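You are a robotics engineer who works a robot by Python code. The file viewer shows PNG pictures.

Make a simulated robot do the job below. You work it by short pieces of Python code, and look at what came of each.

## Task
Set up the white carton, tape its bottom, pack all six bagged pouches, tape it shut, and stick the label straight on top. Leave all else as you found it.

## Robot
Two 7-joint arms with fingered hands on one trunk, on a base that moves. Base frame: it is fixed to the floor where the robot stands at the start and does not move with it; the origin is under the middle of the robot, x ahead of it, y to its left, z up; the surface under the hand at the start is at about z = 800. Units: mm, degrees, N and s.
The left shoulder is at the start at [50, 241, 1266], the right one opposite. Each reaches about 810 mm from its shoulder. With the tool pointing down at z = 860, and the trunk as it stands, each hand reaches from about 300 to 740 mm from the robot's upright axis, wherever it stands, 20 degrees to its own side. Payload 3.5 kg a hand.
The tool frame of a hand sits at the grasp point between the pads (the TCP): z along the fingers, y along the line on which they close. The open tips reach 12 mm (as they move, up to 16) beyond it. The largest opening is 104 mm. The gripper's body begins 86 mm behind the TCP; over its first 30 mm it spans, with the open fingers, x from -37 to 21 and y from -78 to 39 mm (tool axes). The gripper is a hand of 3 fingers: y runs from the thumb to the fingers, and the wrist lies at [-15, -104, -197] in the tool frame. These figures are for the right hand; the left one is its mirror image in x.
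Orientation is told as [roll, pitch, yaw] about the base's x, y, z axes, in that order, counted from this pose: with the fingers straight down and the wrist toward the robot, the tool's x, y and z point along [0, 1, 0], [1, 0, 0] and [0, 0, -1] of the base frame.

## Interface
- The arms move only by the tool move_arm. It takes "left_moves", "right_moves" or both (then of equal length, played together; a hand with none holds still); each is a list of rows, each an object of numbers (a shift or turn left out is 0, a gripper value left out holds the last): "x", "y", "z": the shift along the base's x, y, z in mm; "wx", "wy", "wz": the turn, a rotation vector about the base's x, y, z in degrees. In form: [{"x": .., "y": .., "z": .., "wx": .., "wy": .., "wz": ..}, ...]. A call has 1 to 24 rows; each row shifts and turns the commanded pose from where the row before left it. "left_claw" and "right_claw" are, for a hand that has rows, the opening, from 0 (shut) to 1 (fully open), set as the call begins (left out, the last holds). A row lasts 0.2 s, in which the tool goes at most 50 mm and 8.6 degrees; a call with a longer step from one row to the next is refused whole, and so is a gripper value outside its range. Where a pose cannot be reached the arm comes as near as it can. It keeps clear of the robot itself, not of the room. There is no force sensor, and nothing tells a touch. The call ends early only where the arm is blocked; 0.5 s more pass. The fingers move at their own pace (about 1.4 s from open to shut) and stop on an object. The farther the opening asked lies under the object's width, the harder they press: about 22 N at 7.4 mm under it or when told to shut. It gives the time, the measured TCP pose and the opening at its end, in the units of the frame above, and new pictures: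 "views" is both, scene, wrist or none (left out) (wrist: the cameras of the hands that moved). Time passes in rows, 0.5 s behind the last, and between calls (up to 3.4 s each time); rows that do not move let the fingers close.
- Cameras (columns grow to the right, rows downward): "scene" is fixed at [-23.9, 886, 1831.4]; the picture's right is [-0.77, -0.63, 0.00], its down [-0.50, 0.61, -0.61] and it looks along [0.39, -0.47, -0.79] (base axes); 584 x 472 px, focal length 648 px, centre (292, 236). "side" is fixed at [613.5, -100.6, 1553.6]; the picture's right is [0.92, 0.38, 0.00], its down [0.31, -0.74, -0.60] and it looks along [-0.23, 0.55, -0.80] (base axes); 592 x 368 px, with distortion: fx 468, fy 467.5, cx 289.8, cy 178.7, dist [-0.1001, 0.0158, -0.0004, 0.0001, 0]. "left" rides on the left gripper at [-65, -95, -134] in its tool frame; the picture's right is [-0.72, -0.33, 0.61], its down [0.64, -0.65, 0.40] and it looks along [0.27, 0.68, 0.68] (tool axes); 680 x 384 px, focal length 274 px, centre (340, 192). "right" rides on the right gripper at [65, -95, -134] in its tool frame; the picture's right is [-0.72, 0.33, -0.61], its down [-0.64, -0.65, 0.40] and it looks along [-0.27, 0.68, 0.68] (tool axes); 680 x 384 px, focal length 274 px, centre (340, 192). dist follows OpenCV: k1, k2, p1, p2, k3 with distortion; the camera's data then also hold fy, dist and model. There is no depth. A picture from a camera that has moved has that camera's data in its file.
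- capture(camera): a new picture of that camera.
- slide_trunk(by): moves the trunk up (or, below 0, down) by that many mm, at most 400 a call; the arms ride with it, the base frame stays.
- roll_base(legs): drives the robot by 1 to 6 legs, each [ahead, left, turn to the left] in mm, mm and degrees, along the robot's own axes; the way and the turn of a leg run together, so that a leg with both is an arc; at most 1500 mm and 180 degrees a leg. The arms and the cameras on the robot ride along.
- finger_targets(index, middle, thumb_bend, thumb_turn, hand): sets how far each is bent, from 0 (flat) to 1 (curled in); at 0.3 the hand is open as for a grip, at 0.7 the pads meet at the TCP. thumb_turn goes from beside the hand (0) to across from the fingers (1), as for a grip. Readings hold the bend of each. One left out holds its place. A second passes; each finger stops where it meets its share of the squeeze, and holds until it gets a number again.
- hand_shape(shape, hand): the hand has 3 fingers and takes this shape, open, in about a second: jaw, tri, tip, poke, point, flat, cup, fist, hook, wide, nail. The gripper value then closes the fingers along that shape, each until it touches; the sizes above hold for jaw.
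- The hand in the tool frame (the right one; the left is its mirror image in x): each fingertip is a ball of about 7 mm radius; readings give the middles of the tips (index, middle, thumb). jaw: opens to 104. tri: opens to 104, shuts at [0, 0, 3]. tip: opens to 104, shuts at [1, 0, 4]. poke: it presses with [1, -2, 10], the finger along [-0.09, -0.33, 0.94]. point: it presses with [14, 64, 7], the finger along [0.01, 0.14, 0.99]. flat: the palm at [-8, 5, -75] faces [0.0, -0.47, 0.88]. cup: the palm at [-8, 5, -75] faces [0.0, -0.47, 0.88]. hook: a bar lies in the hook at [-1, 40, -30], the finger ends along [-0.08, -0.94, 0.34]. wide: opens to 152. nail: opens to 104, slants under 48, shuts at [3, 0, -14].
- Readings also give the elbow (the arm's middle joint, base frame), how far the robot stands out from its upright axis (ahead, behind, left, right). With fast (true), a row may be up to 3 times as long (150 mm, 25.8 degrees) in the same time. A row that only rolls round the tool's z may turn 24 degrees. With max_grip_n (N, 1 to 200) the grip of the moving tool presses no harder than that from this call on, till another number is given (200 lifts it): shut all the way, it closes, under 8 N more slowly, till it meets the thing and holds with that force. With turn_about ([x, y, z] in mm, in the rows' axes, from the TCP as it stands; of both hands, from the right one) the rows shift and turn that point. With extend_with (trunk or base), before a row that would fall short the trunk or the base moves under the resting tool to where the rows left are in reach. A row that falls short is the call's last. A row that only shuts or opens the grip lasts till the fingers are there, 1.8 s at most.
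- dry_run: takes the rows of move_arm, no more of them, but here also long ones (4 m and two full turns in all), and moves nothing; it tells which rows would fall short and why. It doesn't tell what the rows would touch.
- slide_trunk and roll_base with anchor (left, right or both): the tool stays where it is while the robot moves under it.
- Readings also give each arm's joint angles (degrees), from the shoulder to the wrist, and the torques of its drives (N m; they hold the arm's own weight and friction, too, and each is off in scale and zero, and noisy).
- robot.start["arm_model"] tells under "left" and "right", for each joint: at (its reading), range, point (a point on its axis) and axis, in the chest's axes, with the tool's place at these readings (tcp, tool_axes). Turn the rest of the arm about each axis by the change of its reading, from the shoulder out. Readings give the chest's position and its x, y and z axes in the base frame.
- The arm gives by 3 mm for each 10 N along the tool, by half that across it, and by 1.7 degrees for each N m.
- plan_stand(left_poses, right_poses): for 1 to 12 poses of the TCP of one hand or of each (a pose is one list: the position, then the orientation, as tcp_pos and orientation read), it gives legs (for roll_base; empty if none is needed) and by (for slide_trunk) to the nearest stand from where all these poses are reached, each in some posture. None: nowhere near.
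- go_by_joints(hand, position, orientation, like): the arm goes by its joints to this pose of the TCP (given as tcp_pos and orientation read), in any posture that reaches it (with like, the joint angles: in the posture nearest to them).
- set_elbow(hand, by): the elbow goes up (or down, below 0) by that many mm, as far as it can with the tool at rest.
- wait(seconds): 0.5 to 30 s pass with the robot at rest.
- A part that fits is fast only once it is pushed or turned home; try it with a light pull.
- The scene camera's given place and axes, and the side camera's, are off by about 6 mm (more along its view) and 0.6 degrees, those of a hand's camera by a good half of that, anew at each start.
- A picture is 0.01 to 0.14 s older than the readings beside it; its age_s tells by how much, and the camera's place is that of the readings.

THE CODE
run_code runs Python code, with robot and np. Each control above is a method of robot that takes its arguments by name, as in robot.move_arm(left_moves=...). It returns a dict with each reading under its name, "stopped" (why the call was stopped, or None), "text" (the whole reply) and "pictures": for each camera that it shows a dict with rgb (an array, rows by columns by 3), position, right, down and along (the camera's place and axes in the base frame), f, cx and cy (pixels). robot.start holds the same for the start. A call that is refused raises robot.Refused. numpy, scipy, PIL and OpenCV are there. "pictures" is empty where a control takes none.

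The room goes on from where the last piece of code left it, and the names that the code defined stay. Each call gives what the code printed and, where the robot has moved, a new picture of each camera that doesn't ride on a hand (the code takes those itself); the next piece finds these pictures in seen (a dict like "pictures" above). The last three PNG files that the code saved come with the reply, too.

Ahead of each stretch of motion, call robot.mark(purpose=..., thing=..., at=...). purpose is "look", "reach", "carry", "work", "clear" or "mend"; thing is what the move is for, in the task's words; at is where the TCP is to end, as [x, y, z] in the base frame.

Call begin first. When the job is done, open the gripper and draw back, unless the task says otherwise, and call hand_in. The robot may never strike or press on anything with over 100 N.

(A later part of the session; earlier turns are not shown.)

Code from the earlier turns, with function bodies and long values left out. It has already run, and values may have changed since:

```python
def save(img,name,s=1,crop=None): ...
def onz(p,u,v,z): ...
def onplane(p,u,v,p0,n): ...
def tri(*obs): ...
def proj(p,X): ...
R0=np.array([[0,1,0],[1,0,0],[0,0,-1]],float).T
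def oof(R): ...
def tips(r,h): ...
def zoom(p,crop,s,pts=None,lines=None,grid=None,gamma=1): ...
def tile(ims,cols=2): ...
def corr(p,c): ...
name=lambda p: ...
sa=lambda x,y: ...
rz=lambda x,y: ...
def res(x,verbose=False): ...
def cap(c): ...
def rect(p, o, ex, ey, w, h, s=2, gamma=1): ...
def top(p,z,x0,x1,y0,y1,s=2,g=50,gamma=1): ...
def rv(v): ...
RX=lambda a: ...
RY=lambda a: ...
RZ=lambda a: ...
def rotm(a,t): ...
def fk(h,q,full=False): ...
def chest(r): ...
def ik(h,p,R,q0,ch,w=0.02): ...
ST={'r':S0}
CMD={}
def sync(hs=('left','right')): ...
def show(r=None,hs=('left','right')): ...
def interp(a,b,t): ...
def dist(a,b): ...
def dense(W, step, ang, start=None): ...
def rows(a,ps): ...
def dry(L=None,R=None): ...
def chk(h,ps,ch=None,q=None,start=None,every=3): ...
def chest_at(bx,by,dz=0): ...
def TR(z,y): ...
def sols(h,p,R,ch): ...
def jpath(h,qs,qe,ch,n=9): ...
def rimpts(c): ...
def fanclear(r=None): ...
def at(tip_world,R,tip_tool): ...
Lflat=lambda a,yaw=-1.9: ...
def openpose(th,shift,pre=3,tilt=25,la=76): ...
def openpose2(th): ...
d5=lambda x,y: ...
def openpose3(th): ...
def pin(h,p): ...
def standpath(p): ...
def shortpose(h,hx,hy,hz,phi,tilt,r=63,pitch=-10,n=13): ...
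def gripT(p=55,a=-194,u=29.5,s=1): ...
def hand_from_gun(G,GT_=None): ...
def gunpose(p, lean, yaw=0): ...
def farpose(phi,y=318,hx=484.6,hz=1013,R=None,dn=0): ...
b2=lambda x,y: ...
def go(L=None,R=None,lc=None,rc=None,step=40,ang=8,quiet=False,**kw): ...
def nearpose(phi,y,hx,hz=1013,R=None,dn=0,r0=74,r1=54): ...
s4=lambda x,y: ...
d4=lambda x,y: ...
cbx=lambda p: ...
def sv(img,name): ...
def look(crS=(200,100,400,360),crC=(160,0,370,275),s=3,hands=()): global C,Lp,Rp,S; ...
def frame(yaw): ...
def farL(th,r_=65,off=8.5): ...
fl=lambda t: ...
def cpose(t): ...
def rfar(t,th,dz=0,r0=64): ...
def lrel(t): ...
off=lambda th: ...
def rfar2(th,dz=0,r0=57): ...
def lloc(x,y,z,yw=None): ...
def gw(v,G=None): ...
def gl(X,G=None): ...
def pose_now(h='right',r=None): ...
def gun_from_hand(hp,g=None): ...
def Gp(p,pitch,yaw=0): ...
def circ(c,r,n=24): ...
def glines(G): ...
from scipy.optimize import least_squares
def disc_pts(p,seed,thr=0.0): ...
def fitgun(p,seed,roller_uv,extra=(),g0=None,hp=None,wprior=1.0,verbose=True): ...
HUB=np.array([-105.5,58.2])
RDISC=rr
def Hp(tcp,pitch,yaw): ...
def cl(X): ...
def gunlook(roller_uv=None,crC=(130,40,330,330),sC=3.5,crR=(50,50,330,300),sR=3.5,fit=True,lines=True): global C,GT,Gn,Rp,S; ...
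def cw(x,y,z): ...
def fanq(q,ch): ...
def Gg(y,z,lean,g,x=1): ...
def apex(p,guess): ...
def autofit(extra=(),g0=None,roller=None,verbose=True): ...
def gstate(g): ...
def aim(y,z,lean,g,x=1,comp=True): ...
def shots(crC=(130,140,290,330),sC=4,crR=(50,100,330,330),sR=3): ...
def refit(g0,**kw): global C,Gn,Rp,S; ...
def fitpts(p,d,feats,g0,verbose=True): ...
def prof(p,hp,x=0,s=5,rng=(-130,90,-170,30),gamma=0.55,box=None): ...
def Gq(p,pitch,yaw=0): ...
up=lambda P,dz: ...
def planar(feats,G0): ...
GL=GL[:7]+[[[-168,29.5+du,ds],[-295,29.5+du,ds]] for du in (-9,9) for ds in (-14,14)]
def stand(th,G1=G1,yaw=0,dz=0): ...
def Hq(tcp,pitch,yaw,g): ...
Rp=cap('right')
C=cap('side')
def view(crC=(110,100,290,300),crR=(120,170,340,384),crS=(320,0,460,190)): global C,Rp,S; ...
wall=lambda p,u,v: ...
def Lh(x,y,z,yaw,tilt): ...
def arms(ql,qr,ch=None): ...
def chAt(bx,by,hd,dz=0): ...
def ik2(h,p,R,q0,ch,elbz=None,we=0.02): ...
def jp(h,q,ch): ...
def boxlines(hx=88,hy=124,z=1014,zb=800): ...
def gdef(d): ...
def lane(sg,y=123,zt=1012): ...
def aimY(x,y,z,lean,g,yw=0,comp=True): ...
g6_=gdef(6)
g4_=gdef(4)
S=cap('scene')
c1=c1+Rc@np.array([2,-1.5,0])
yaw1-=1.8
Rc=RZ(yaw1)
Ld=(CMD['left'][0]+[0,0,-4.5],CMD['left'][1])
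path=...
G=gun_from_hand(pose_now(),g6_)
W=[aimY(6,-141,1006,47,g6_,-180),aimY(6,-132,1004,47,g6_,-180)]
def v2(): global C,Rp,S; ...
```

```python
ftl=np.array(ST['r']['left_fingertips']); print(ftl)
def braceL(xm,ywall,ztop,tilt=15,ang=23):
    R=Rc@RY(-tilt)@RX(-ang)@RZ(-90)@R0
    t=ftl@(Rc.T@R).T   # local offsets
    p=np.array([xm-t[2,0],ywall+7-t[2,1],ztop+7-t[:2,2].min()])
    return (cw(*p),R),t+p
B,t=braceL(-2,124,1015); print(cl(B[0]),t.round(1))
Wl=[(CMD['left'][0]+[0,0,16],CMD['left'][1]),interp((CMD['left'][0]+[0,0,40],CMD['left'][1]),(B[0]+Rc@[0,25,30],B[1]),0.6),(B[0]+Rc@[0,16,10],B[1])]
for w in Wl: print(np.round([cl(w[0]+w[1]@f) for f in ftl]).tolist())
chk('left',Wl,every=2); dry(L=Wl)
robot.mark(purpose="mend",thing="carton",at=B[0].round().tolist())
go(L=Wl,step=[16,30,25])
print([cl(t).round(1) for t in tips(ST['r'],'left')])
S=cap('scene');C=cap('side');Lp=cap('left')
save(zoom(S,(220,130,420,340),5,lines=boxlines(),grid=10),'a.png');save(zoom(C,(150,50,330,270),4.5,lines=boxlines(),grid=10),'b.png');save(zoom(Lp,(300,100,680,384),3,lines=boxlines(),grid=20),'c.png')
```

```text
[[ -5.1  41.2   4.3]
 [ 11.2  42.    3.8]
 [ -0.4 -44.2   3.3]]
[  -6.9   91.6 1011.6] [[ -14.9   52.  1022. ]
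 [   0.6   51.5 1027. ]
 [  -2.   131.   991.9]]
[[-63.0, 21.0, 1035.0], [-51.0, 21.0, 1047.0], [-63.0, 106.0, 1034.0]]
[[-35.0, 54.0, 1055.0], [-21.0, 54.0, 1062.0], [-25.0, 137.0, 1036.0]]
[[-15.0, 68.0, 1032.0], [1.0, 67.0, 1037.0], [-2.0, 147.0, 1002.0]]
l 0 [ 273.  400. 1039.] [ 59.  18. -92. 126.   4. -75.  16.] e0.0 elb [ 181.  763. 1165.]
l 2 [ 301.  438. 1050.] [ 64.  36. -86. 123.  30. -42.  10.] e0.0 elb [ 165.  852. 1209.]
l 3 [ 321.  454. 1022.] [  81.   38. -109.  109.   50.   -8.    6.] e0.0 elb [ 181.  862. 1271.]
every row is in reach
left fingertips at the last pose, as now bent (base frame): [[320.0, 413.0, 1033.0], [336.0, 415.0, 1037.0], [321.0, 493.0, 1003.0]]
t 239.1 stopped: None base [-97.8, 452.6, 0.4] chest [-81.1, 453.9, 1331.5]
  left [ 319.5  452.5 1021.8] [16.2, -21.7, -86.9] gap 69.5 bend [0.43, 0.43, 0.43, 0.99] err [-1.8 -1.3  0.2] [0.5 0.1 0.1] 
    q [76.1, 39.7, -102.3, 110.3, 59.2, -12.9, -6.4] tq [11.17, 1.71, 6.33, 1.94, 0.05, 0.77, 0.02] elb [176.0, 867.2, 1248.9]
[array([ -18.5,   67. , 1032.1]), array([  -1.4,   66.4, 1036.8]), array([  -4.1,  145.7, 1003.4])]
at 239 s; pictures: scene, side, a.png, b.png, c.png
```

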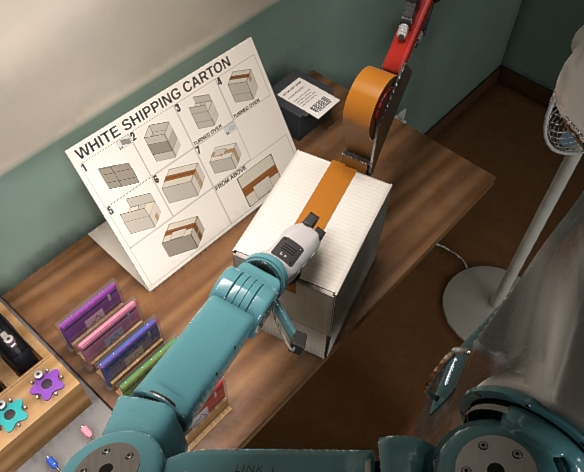

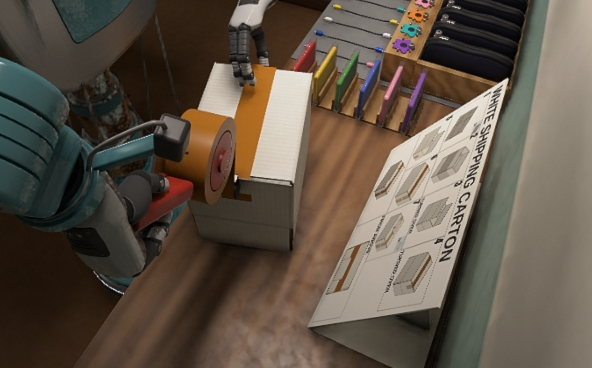

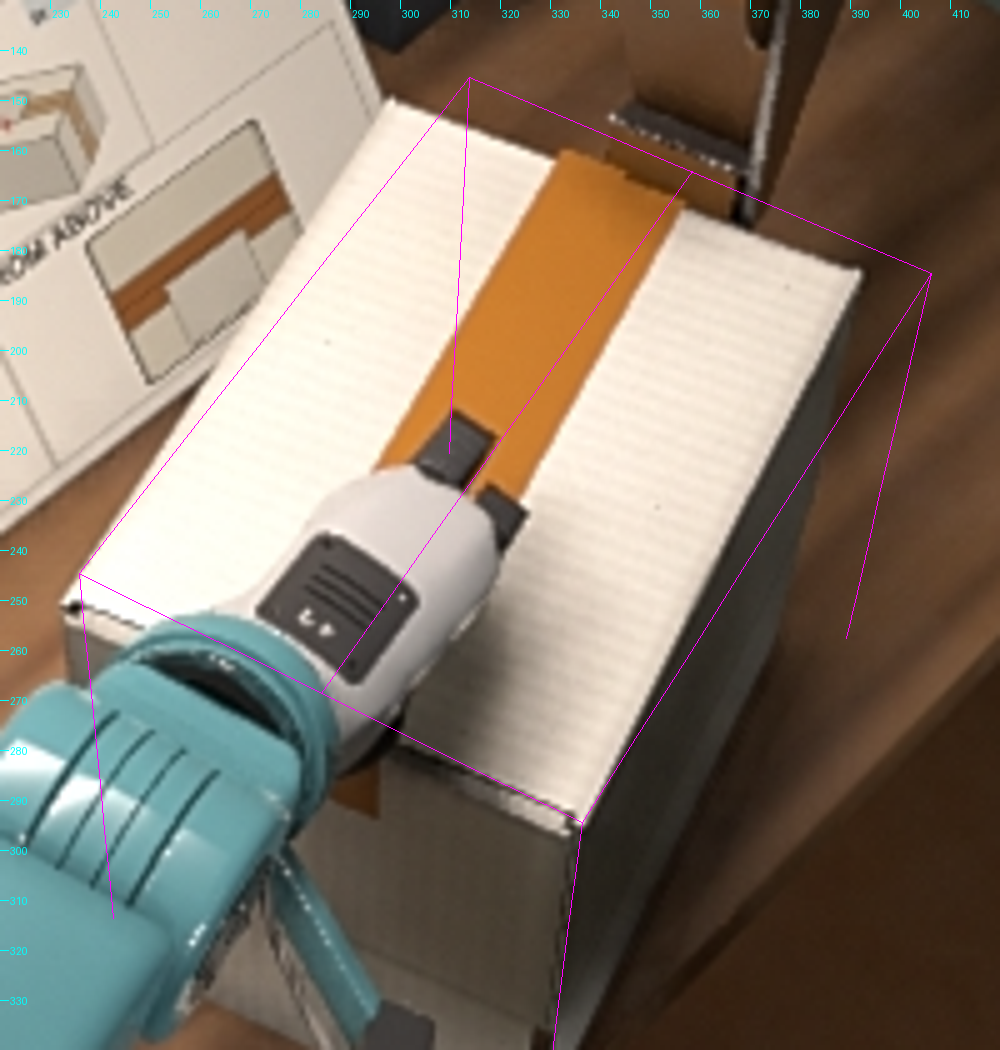

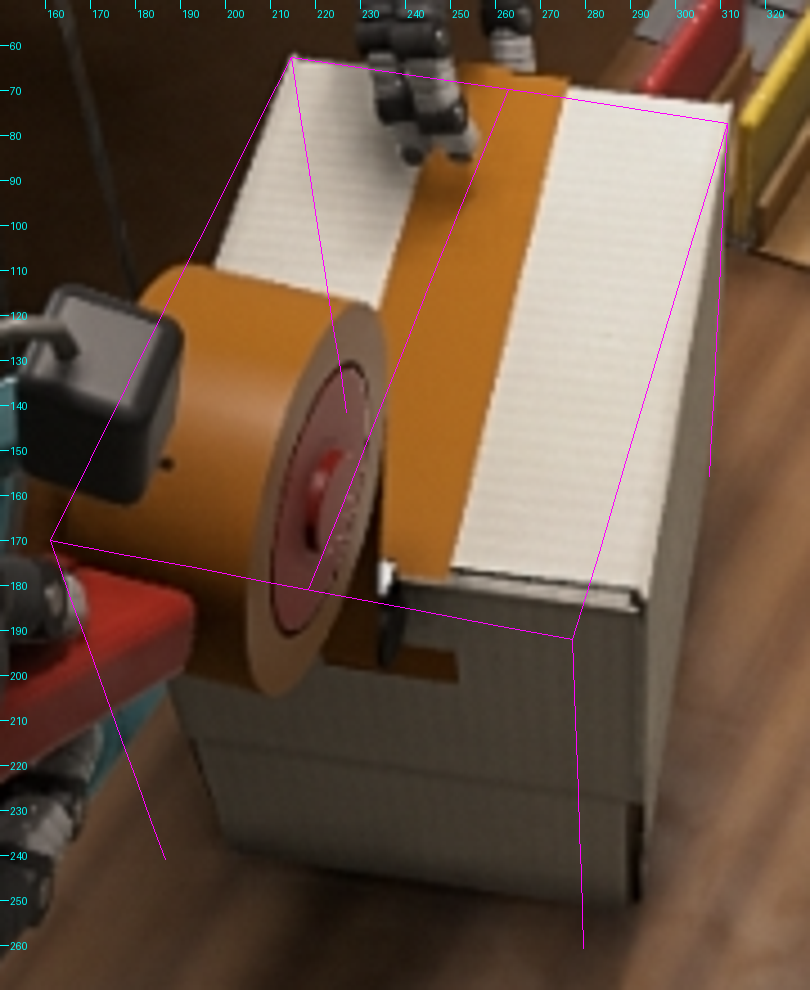

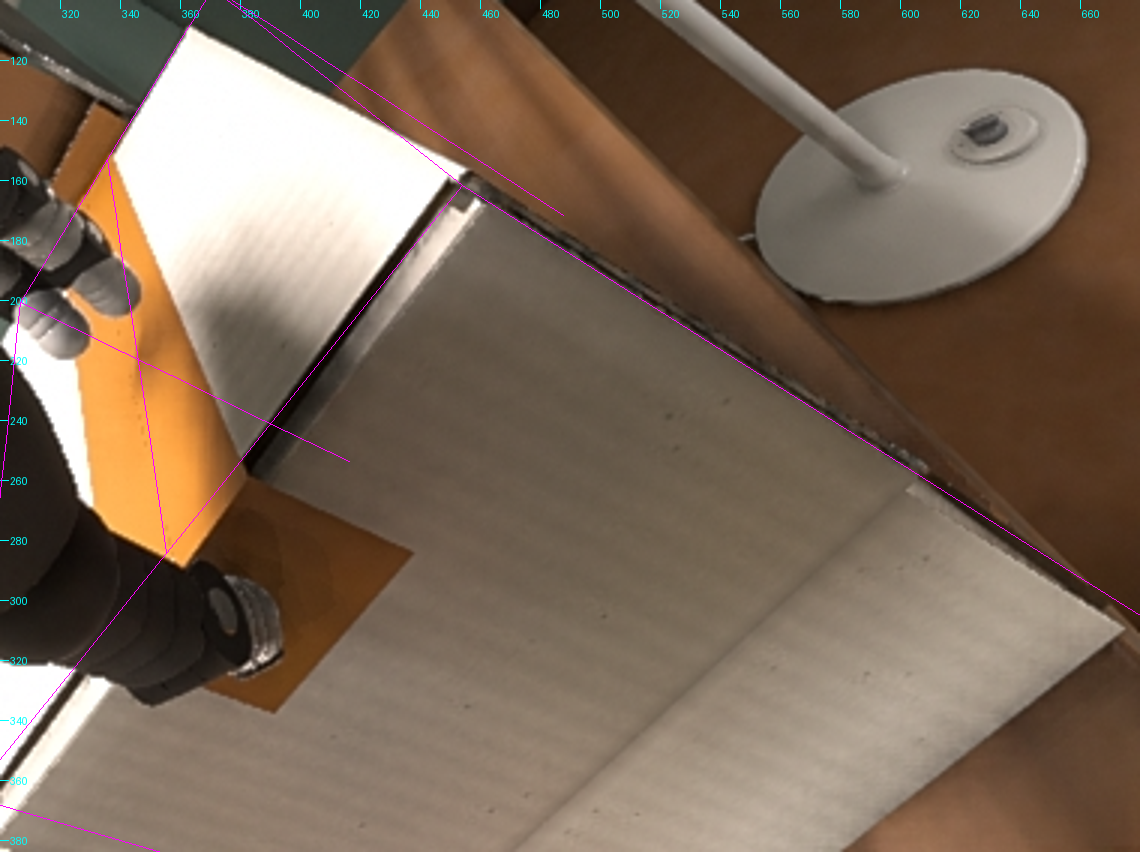

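```python
obsv=[(S,(232.2,250.3),(87,117)),(S,(392.5,183.5),(-85,-119)),(S,(336,293.5),(-85,120)),(S,(298,149.5),(87,-120)),(C,(294,181),(87,-120)),(C,(312.7,73),(87,117)),(C,(214.5,62),(-85,120))]
def fitbox(obsv,z=1015):
    Pw=np.array([onz(p,*uv,z)[:2] for p,uv,l in obsv]);Lc=np.array([l for p,uv,l in obsv],float)
    f=lambda x:(Lc@RZ(x[2])[:2,:2].T+x[:2]-Pw).ravel()
    s=least_squares(f,[c1[0],c1[1],yaw1]); print(s.x.round(1),s.fun.reshape(-1,2).round(1).tolist()); return s.x
x=fitbox(obsv); c1=np.array([x[0],x[1],0]); yaw1=x[2]; Rc=RZ(yaw1)
print([cl(t).round(1) for t in tips(ST['r'],'left')]); G=gun_from_hand(pose_now(),g6_); print(cl(G[0]))
Rp=cap('right')
save(zoom(C,(150,50,330,270),4.5,lines=boxlines()+lane(-1),grid=10),'a.png');save(zoom(Lp,(300,100,680,384),3,lines=boxlines()+lane(1),grid=20),'b.png');save(zoom(Rp,(140,180,300,340),6,gamma=0.6,lines=lane(-1)+glines(G)),'c.png')
```

```text
[352.3 361.7  14.1] [[-0.8, -0.8], [1.7, -0.1], [0.8, 0.9], [-0.9, -0.2], [-1.1, -0.4], [-2.3, 0.9], [2.6, -0.3]]
[array([ -22.6,   57.4, 1032.1]), array([  -5.5,   55.3, 1036.8]), array([  -1.5,  134.6, 1003.4])]
[ -10.6 -137.5 1005.4]
at 239 s; pictures: a.png, b.png, c.png
```

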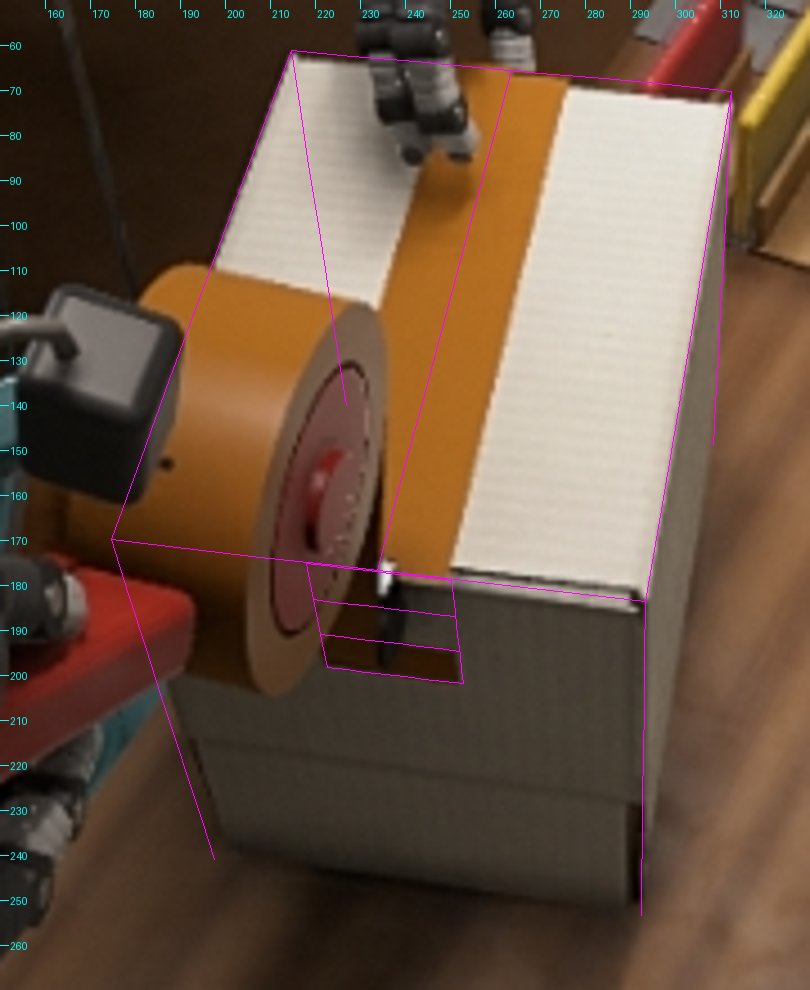

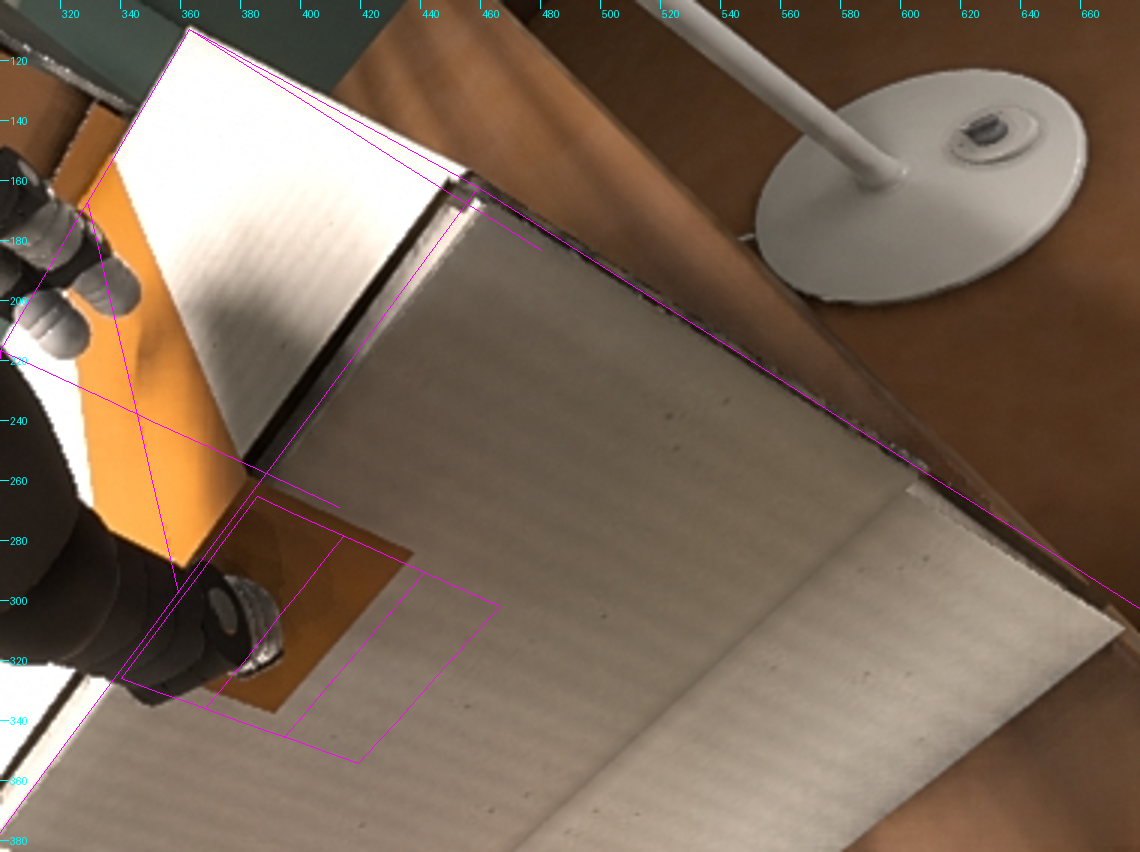

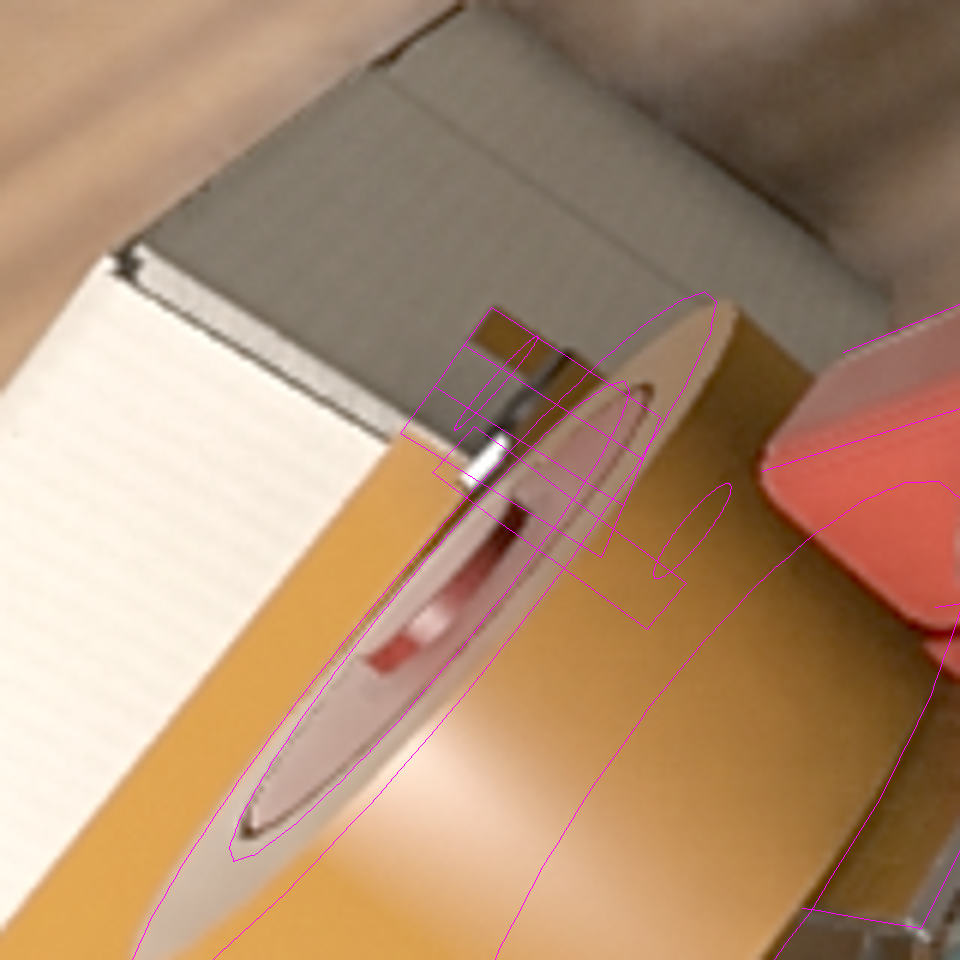

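```python
print(HUB,RDISC); print([np.round(l[:3],1).tolist() for l in GL])
save(zoom(Rp,(165,225,275,335),9,gamma=0.6,grid=5),'a.png'); save(zoom(S,(335,90,400,185),10,gamma=0.6,grid=5),'b.png'); save(zoom(C,(190,110,255,210),10,gamma=0.6,grid=5),'c.png')
```

```text
[-105.5   58.2] 36.429796997994416
[[[12.0, 0.0, 27.0], [11.6, 3.1, 27.0], [10.4, 6.0, 27.0]], [[12.0, 0.0, -25.0], [11.6, 3.1, -25.0], [10.4, 6.0, -25.0]], [[-52.0, 58.2, 24.5], [-53.8, 72.2, 24.5], [-59.2, 85.2, 24.5]], [[-52.0, 58.2, -23.5], [-53.8, 72.2, -23.5], [-59.2, 85.2, -23.5]], [[-69.0, 58.2, 25.0], [-70.3, 67.8, 25.0], [-74.0, 76.7, 25.0]], [[-16, 25, 27], [-21, 15, 27], [-21, 15, -25]], [[-180.6, 40.0, -26.0], [-180.6, 71.0, -26.0], [-150.0, 71.0, -26.0]], [[-168.0, 20.5, -14.0], [-295.0, 20.5, -14.0]], [[-168.0, 20.5, 14.0], [-295.0, 20.5, 14.0]], [[-168.0, 38.5, -14.0], [-295.0, 38.5, -14.0]], [[-168.0, 38.5, 14.0], [-295.0, 38.5, 14.0]]]
at 239 s; pictures: a.png, b.png, c.png
```

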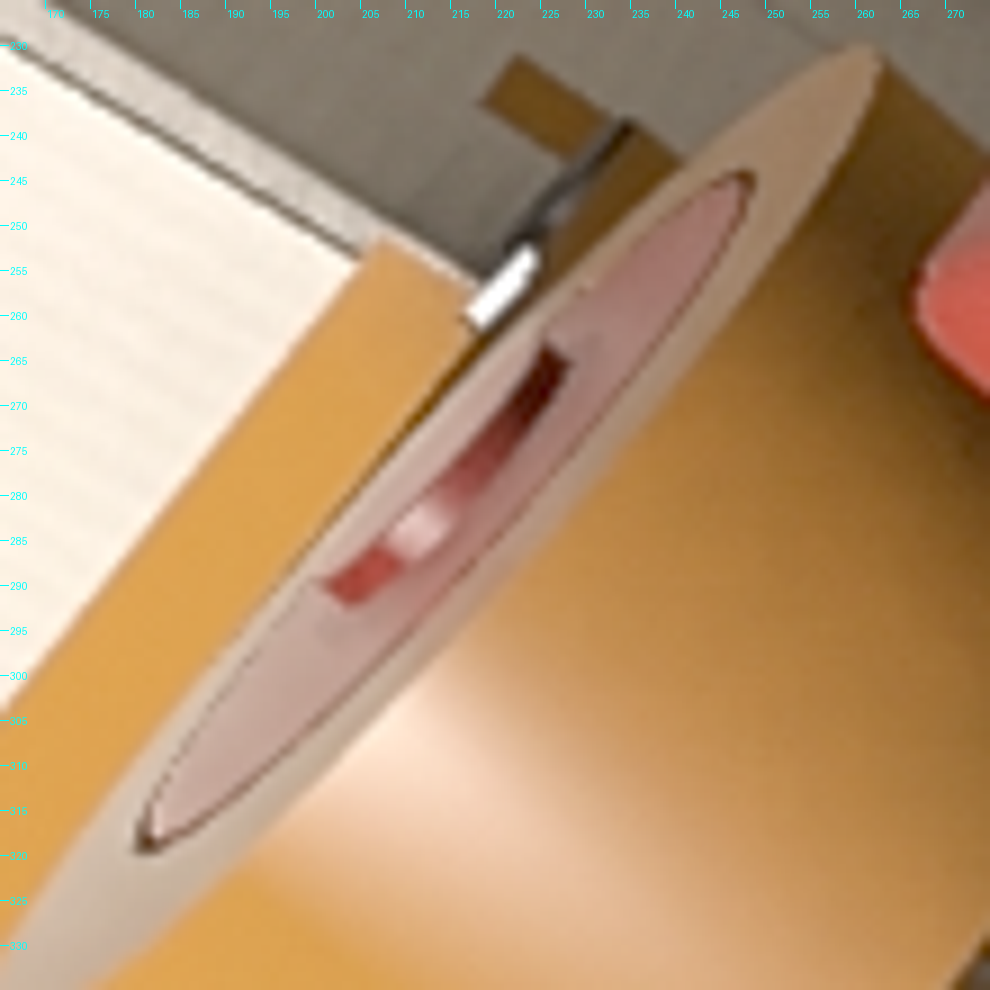

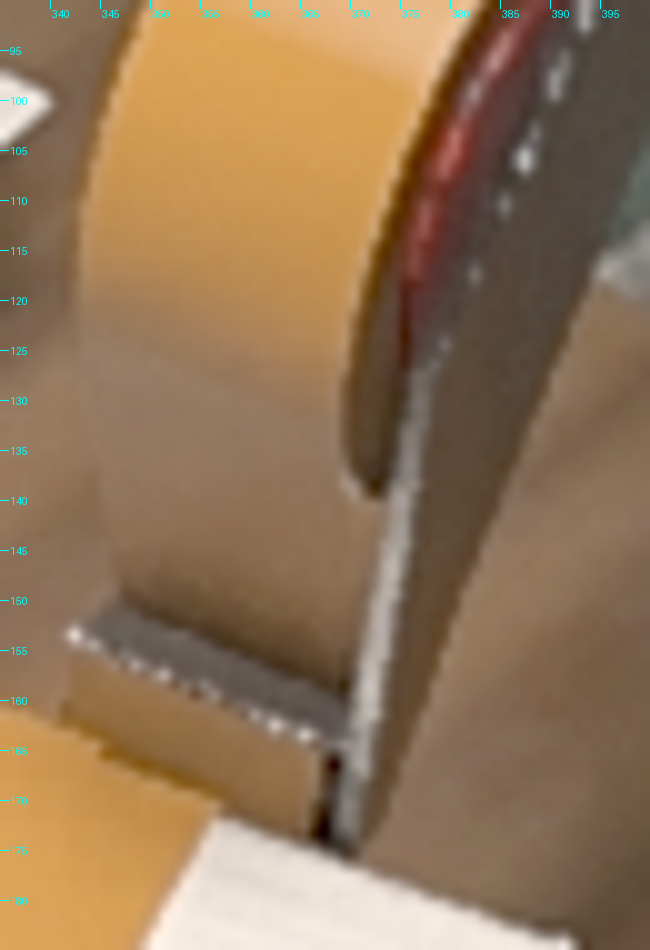

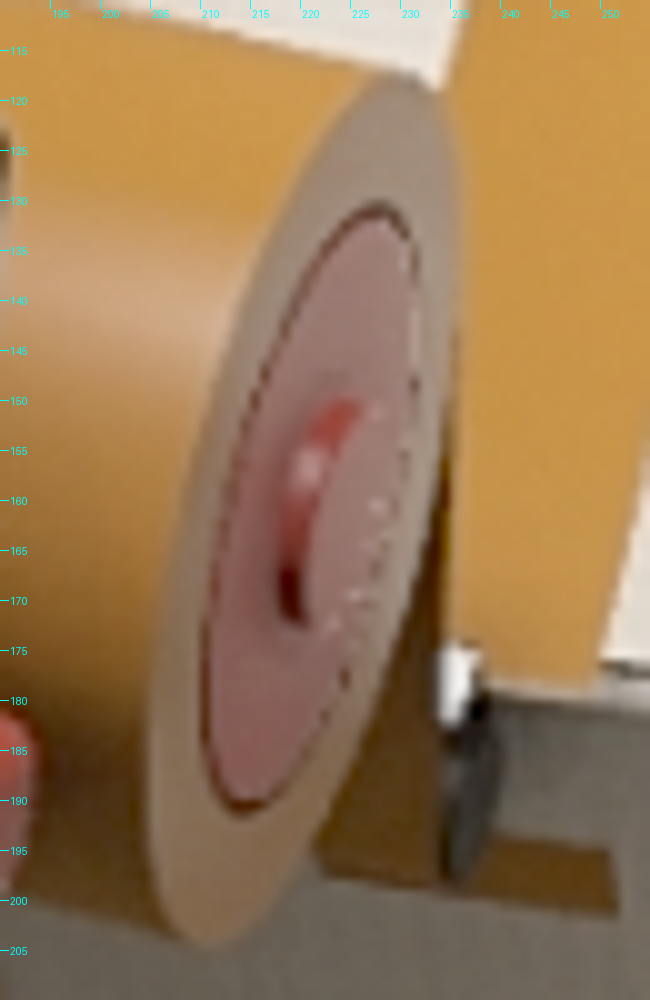

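```python
sync(['left'])
B,t=braceL(0,122.5,1013.5); print(t.round(1))
Wr=[aimY(0,-141,1005,47,g6_,-180),aimY(8,-139,1004,47,g6_,-180),aimY(8,-123,1004,47,g6_,-180)]
Wl=[(B[0]+Rc@[0,3,4],B[1]),B,B]
robot.mark(purpose="work",thing="bottom tape",at=Wr[-1][0].round().tolist())
go(L=Wl,R=Wr,step=[10,10,9]); print([cl(t).round(1) for t in tips(ST['r'],'left')]); v2()
```

```text
[[ -12.9   50.5 1020.5]
 [   2.6   50.  1025.5]
 [   0.   129.5  990.4]]
t 240.8 stopped: None base [-97.8, 452.6, 0.4] chest [-81.2, 453.7, 1331.5]
  left [ 327.8  449.2 1010.2] [15.8, -22.3, -81.8] gap 70.1 bend [0.43, 0.43, 0.43, 0.99] err [2.3 1.3 0.1] [-0.2  0.4  0.2] 
    q [66.0, 39.2, -92.4, 109.8, 48.1, -19.0, 0.5] tq [10.87, 0.3, 6.33, 2.73, -0.02, 1.02, 0.03] elb [161.3, 866.5, 1212.4]
  right [ 428.9  103.2 1175.8] [-0.3, 52.4, -74.3] gap 14.7 bend [0.63, 0.64, 0.62, 1.0] err [ 0.3 -1.9 -4.3] [-1.1 -0.3 -0.2] 
    q [101.0, 49.1, -95.1, 55.7, 109.0, -96.3, 82.4] tq [16.86, -2.86, 6.14, 0.69, 2.21, -0.09, 0.03] elb [160.0, 6.1, 1356.1]
[array([ -11.9,   51.3, 1021. ]), array([   5.3,   50.7, 1025.6]), array([  3.1, 131.6, 990.6])]
at 241 s; pictures: scene, side, a.png, b.png, c.png
```

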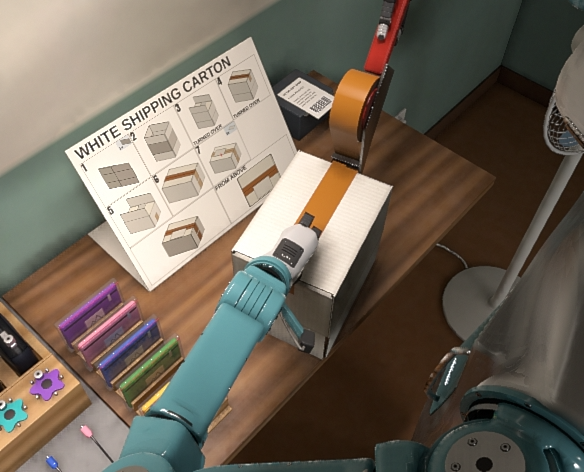

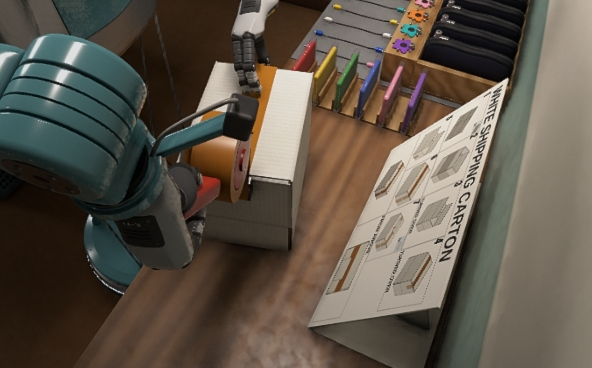

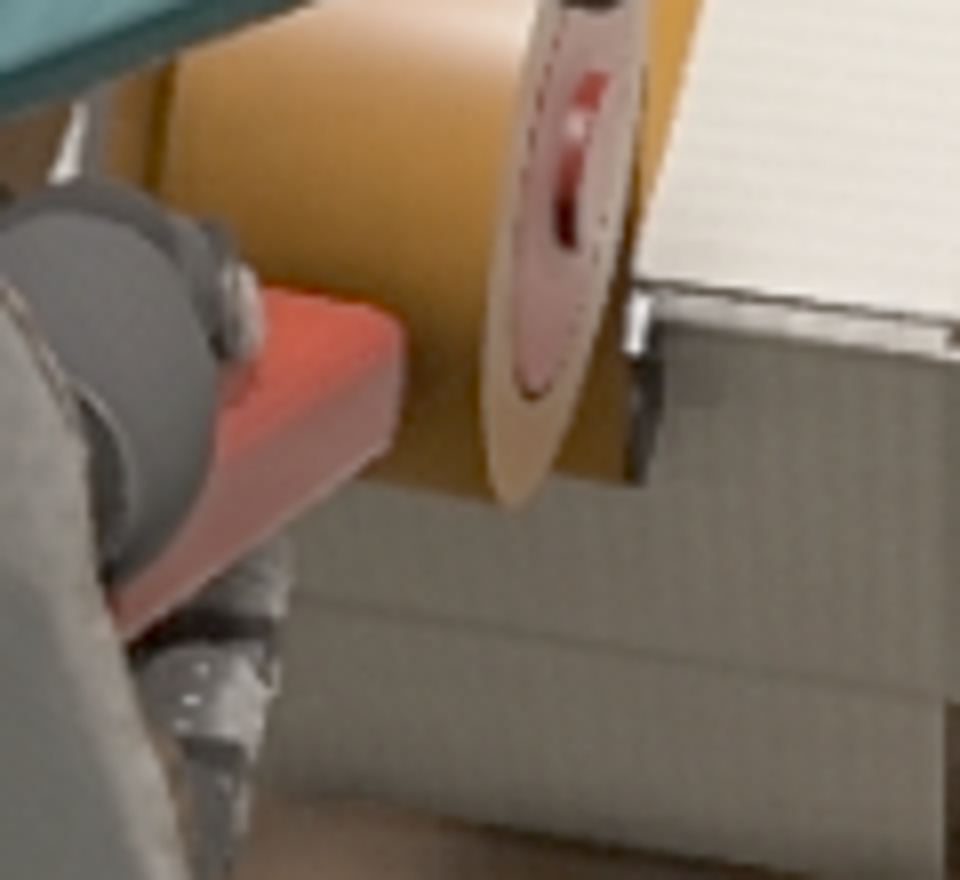

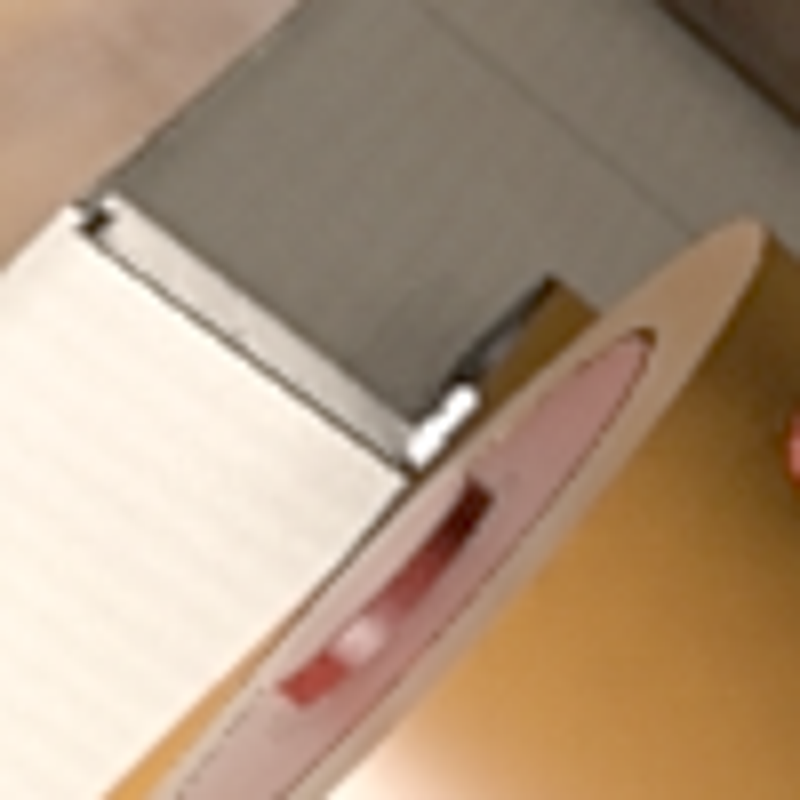

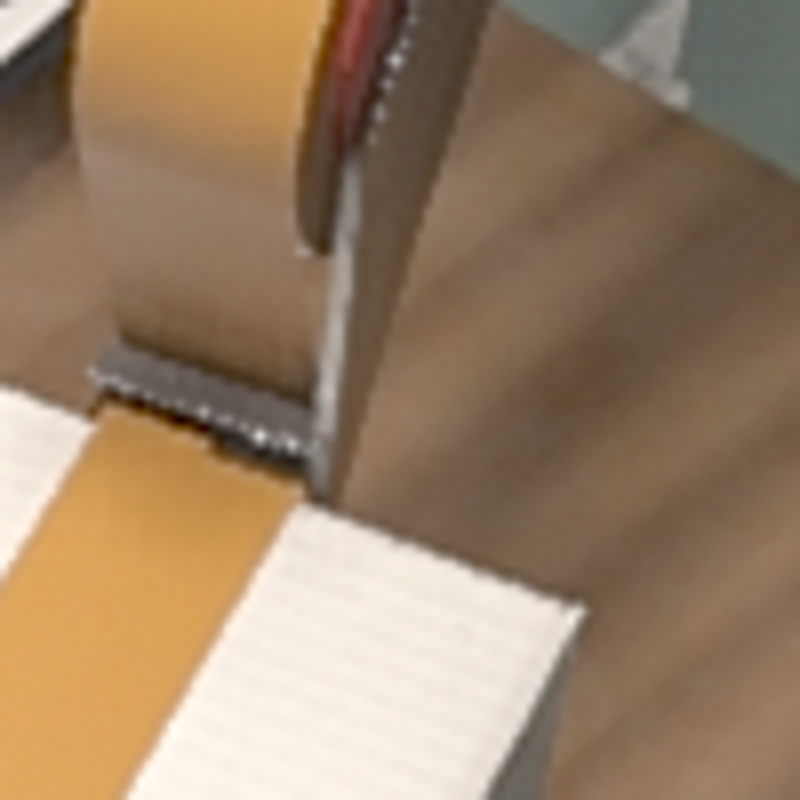

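```python
print(cl(tri([(S,331.5,147.3),(Rp,220.5,255.5)])[0]) if False else '')
for d in (6,8,10):
    G=gun_from_hand(pose_now(),gdef(d)); print(d,cl(G[0]).round(1), 'blade',proj(S,gw([-16,25,27],G)).round(1),proj(Rp,gw([-16,25,27],G)).round(1),'roller',proj(C,gw([0,0,27],G)).round(1))
for uv in ((331.5,147.3),(358.5,156.3)): print(cl(onplane(S,*uv,cw(0,-128,900),Rc[:,1])).round(1))
print(cl(onplane(C,251,192,cw(0,-134,900),Rc[:,1])).round(1))
```

```text
6 [   8.4 -128.4  999.8] blade [326.8 152.6] [212.5 257.7] roller [257.2 187.7]
8 [   8.4 -134.6  995. ] blade [327.9 152.7] [216.9 252.5] roller [256.6 193.1]
10 [   8.3 -141.   990.4] blade [329.  152.6] [221.2 247.4] roller [256.  198.4]
[  29.7 -128.  1039.3]
[ -19.3 -128.  1040.1]
[  26.9 -134.   995.1]
at 241 s; pictures: none, as the robot has not moved
```

```python
Wr=[aimY(8,-123,1012,47,g6_,-180),aimY(8,-121.5,985,47.5,g6_,-180),aimY(8,-121,956,48,g6_,-180)]
robot.mark(purpose="work",thing="bottom tape",at=Wr[-1][0].round().tolist())
go(R=Wr,step=[9,10,10]); show(hs=['left']); v2()
```

```text
t 243.0 stopped: None base [-97.8, 452.6, 0.4] chest [-81.2, 454.1, 1331.5]
  right [ 432.1  101.3 1127.5] [-0.2, 53.0, -74.2] gap 15.5 bend [0.62, 0.62, 0.62, 1.0] err [ 3.2 -2.9 -2.1] [-1.5 -0.4 -0.2] 
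    q [94.7, 48.9, -94.1, 54.5, 108.3, -91.4, 80.1] tq [15.92, -2.8, 6.39, 0.73, 2.52, -0.44, -0.05] elb [163.3, 6.0, 1334.9]
t 243.0 stopped: None base [-97.8, 452.6, 0.4] chest [-81.2, 454.1, 1331.5]
  left [ 327.5  450.4 1009.8] [15.9, -22.1, -81.7] gap 70.8 bend [0.43, 0.43, 0.42, 0.99] err [ 2.   2.5 -0.3] [0.  0.3 0.3] 
    q [66.0, 39.3, -92.4, 109.8, 48.1, -19.1, 0.6] tq [10.66, -0.99, 6.64, 2.77, 0.02, 1.43, 0.01] elb [161.3, 866.5, 1212.4]
at 243 s; pictures: scene, side, a.png, b.png, c.png
```

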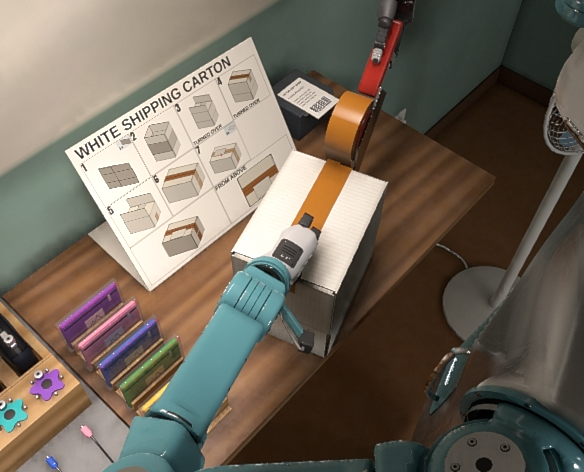

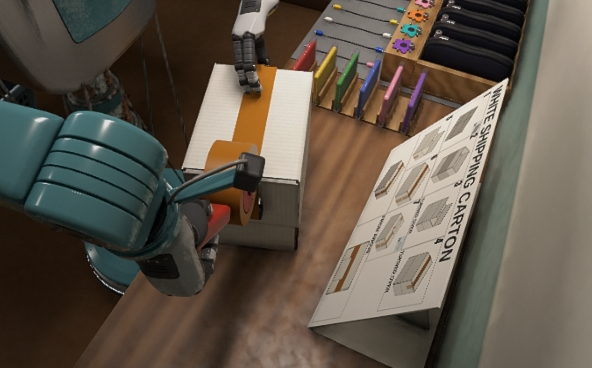

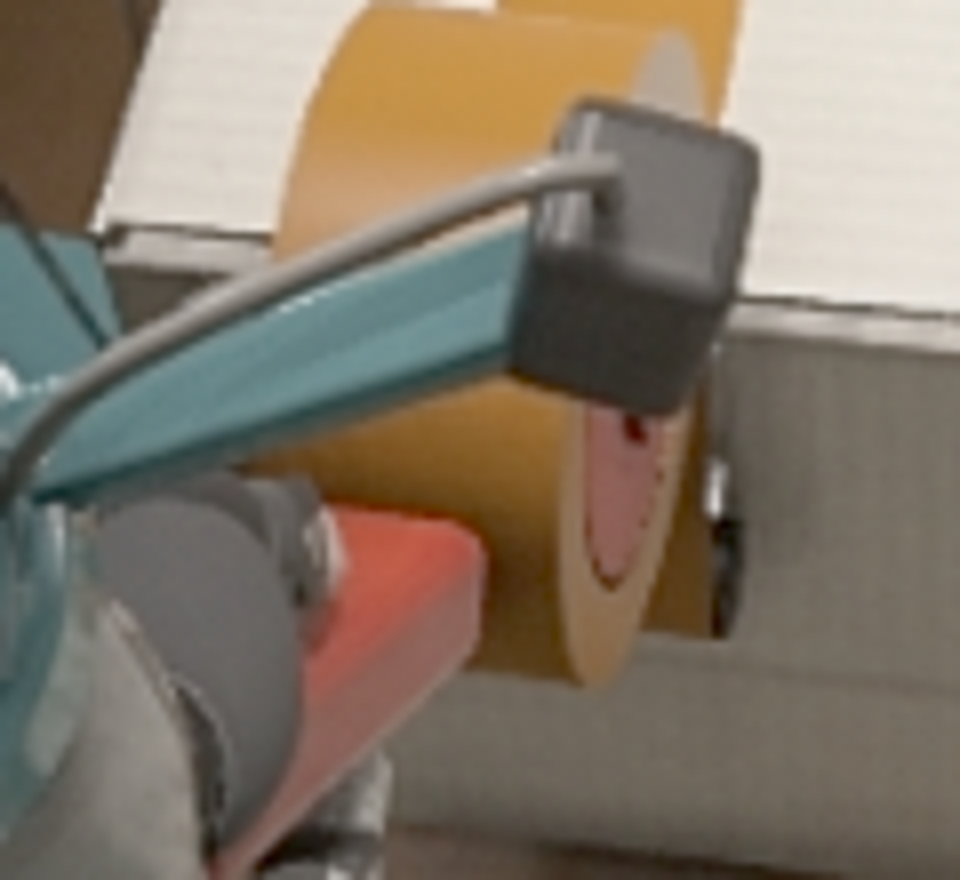

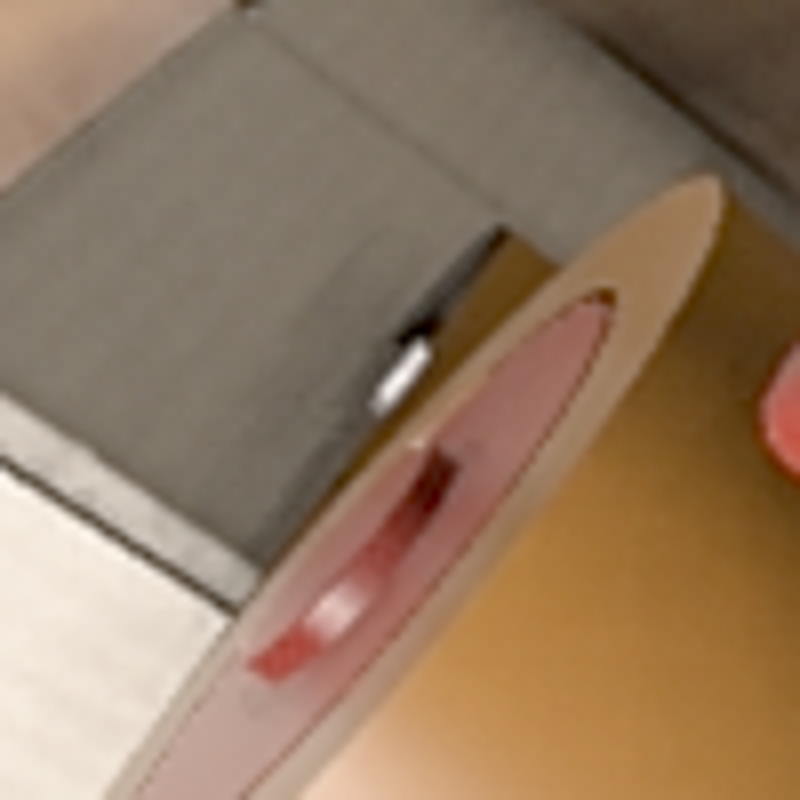

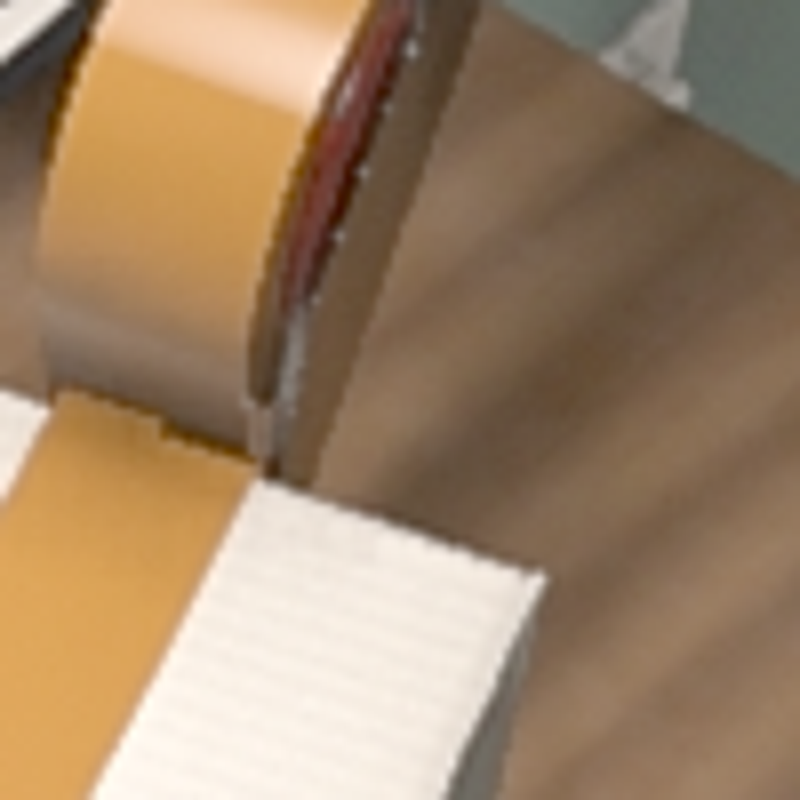

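```python
Wr=[aimY(8,-150,955,47,g6_,-180),aimY(0,-190,975,42,g6_,-180)]
robot.mark(purpose="clear",thing="bottom tape",at=Wr[-1][0].round().tolist())
go(R=Wr,step=[15,25]); print(fanclear())
Rp=cap('right');C=cap('side');S=cap('scene')
save(zoom(C,(150,50,330,270),4.5,gamma=0.6),'a.png');save(zoom(Rp,(60,150,300,384),4,gamma=0.6),'b.png')
```

```text
t 245.0 stopped: None base [-97.8, 452.6, 0.4] chest [-81.2, 453.8, 1331.0]
  right [ 432.1   54.3 1161.5] [-0.5, 48.6, -74.4] gap 14.5 bend [0.64, 0.63, 0.62, 1.0] err [-1.3  0.9 -1.5] [ 0.1  0.  -0.2] 
    q [101.2, 48.2, -98.4, 47.0, 106.6, -95.9, 73.8] tq [17.35, -1.42, 4.87, -0.84, 0.79, -0.07, -0.03] elb [162.4, 5.4, 1359.5]
315
at 245 s; pictures: scene, side, a.png, b.png
```

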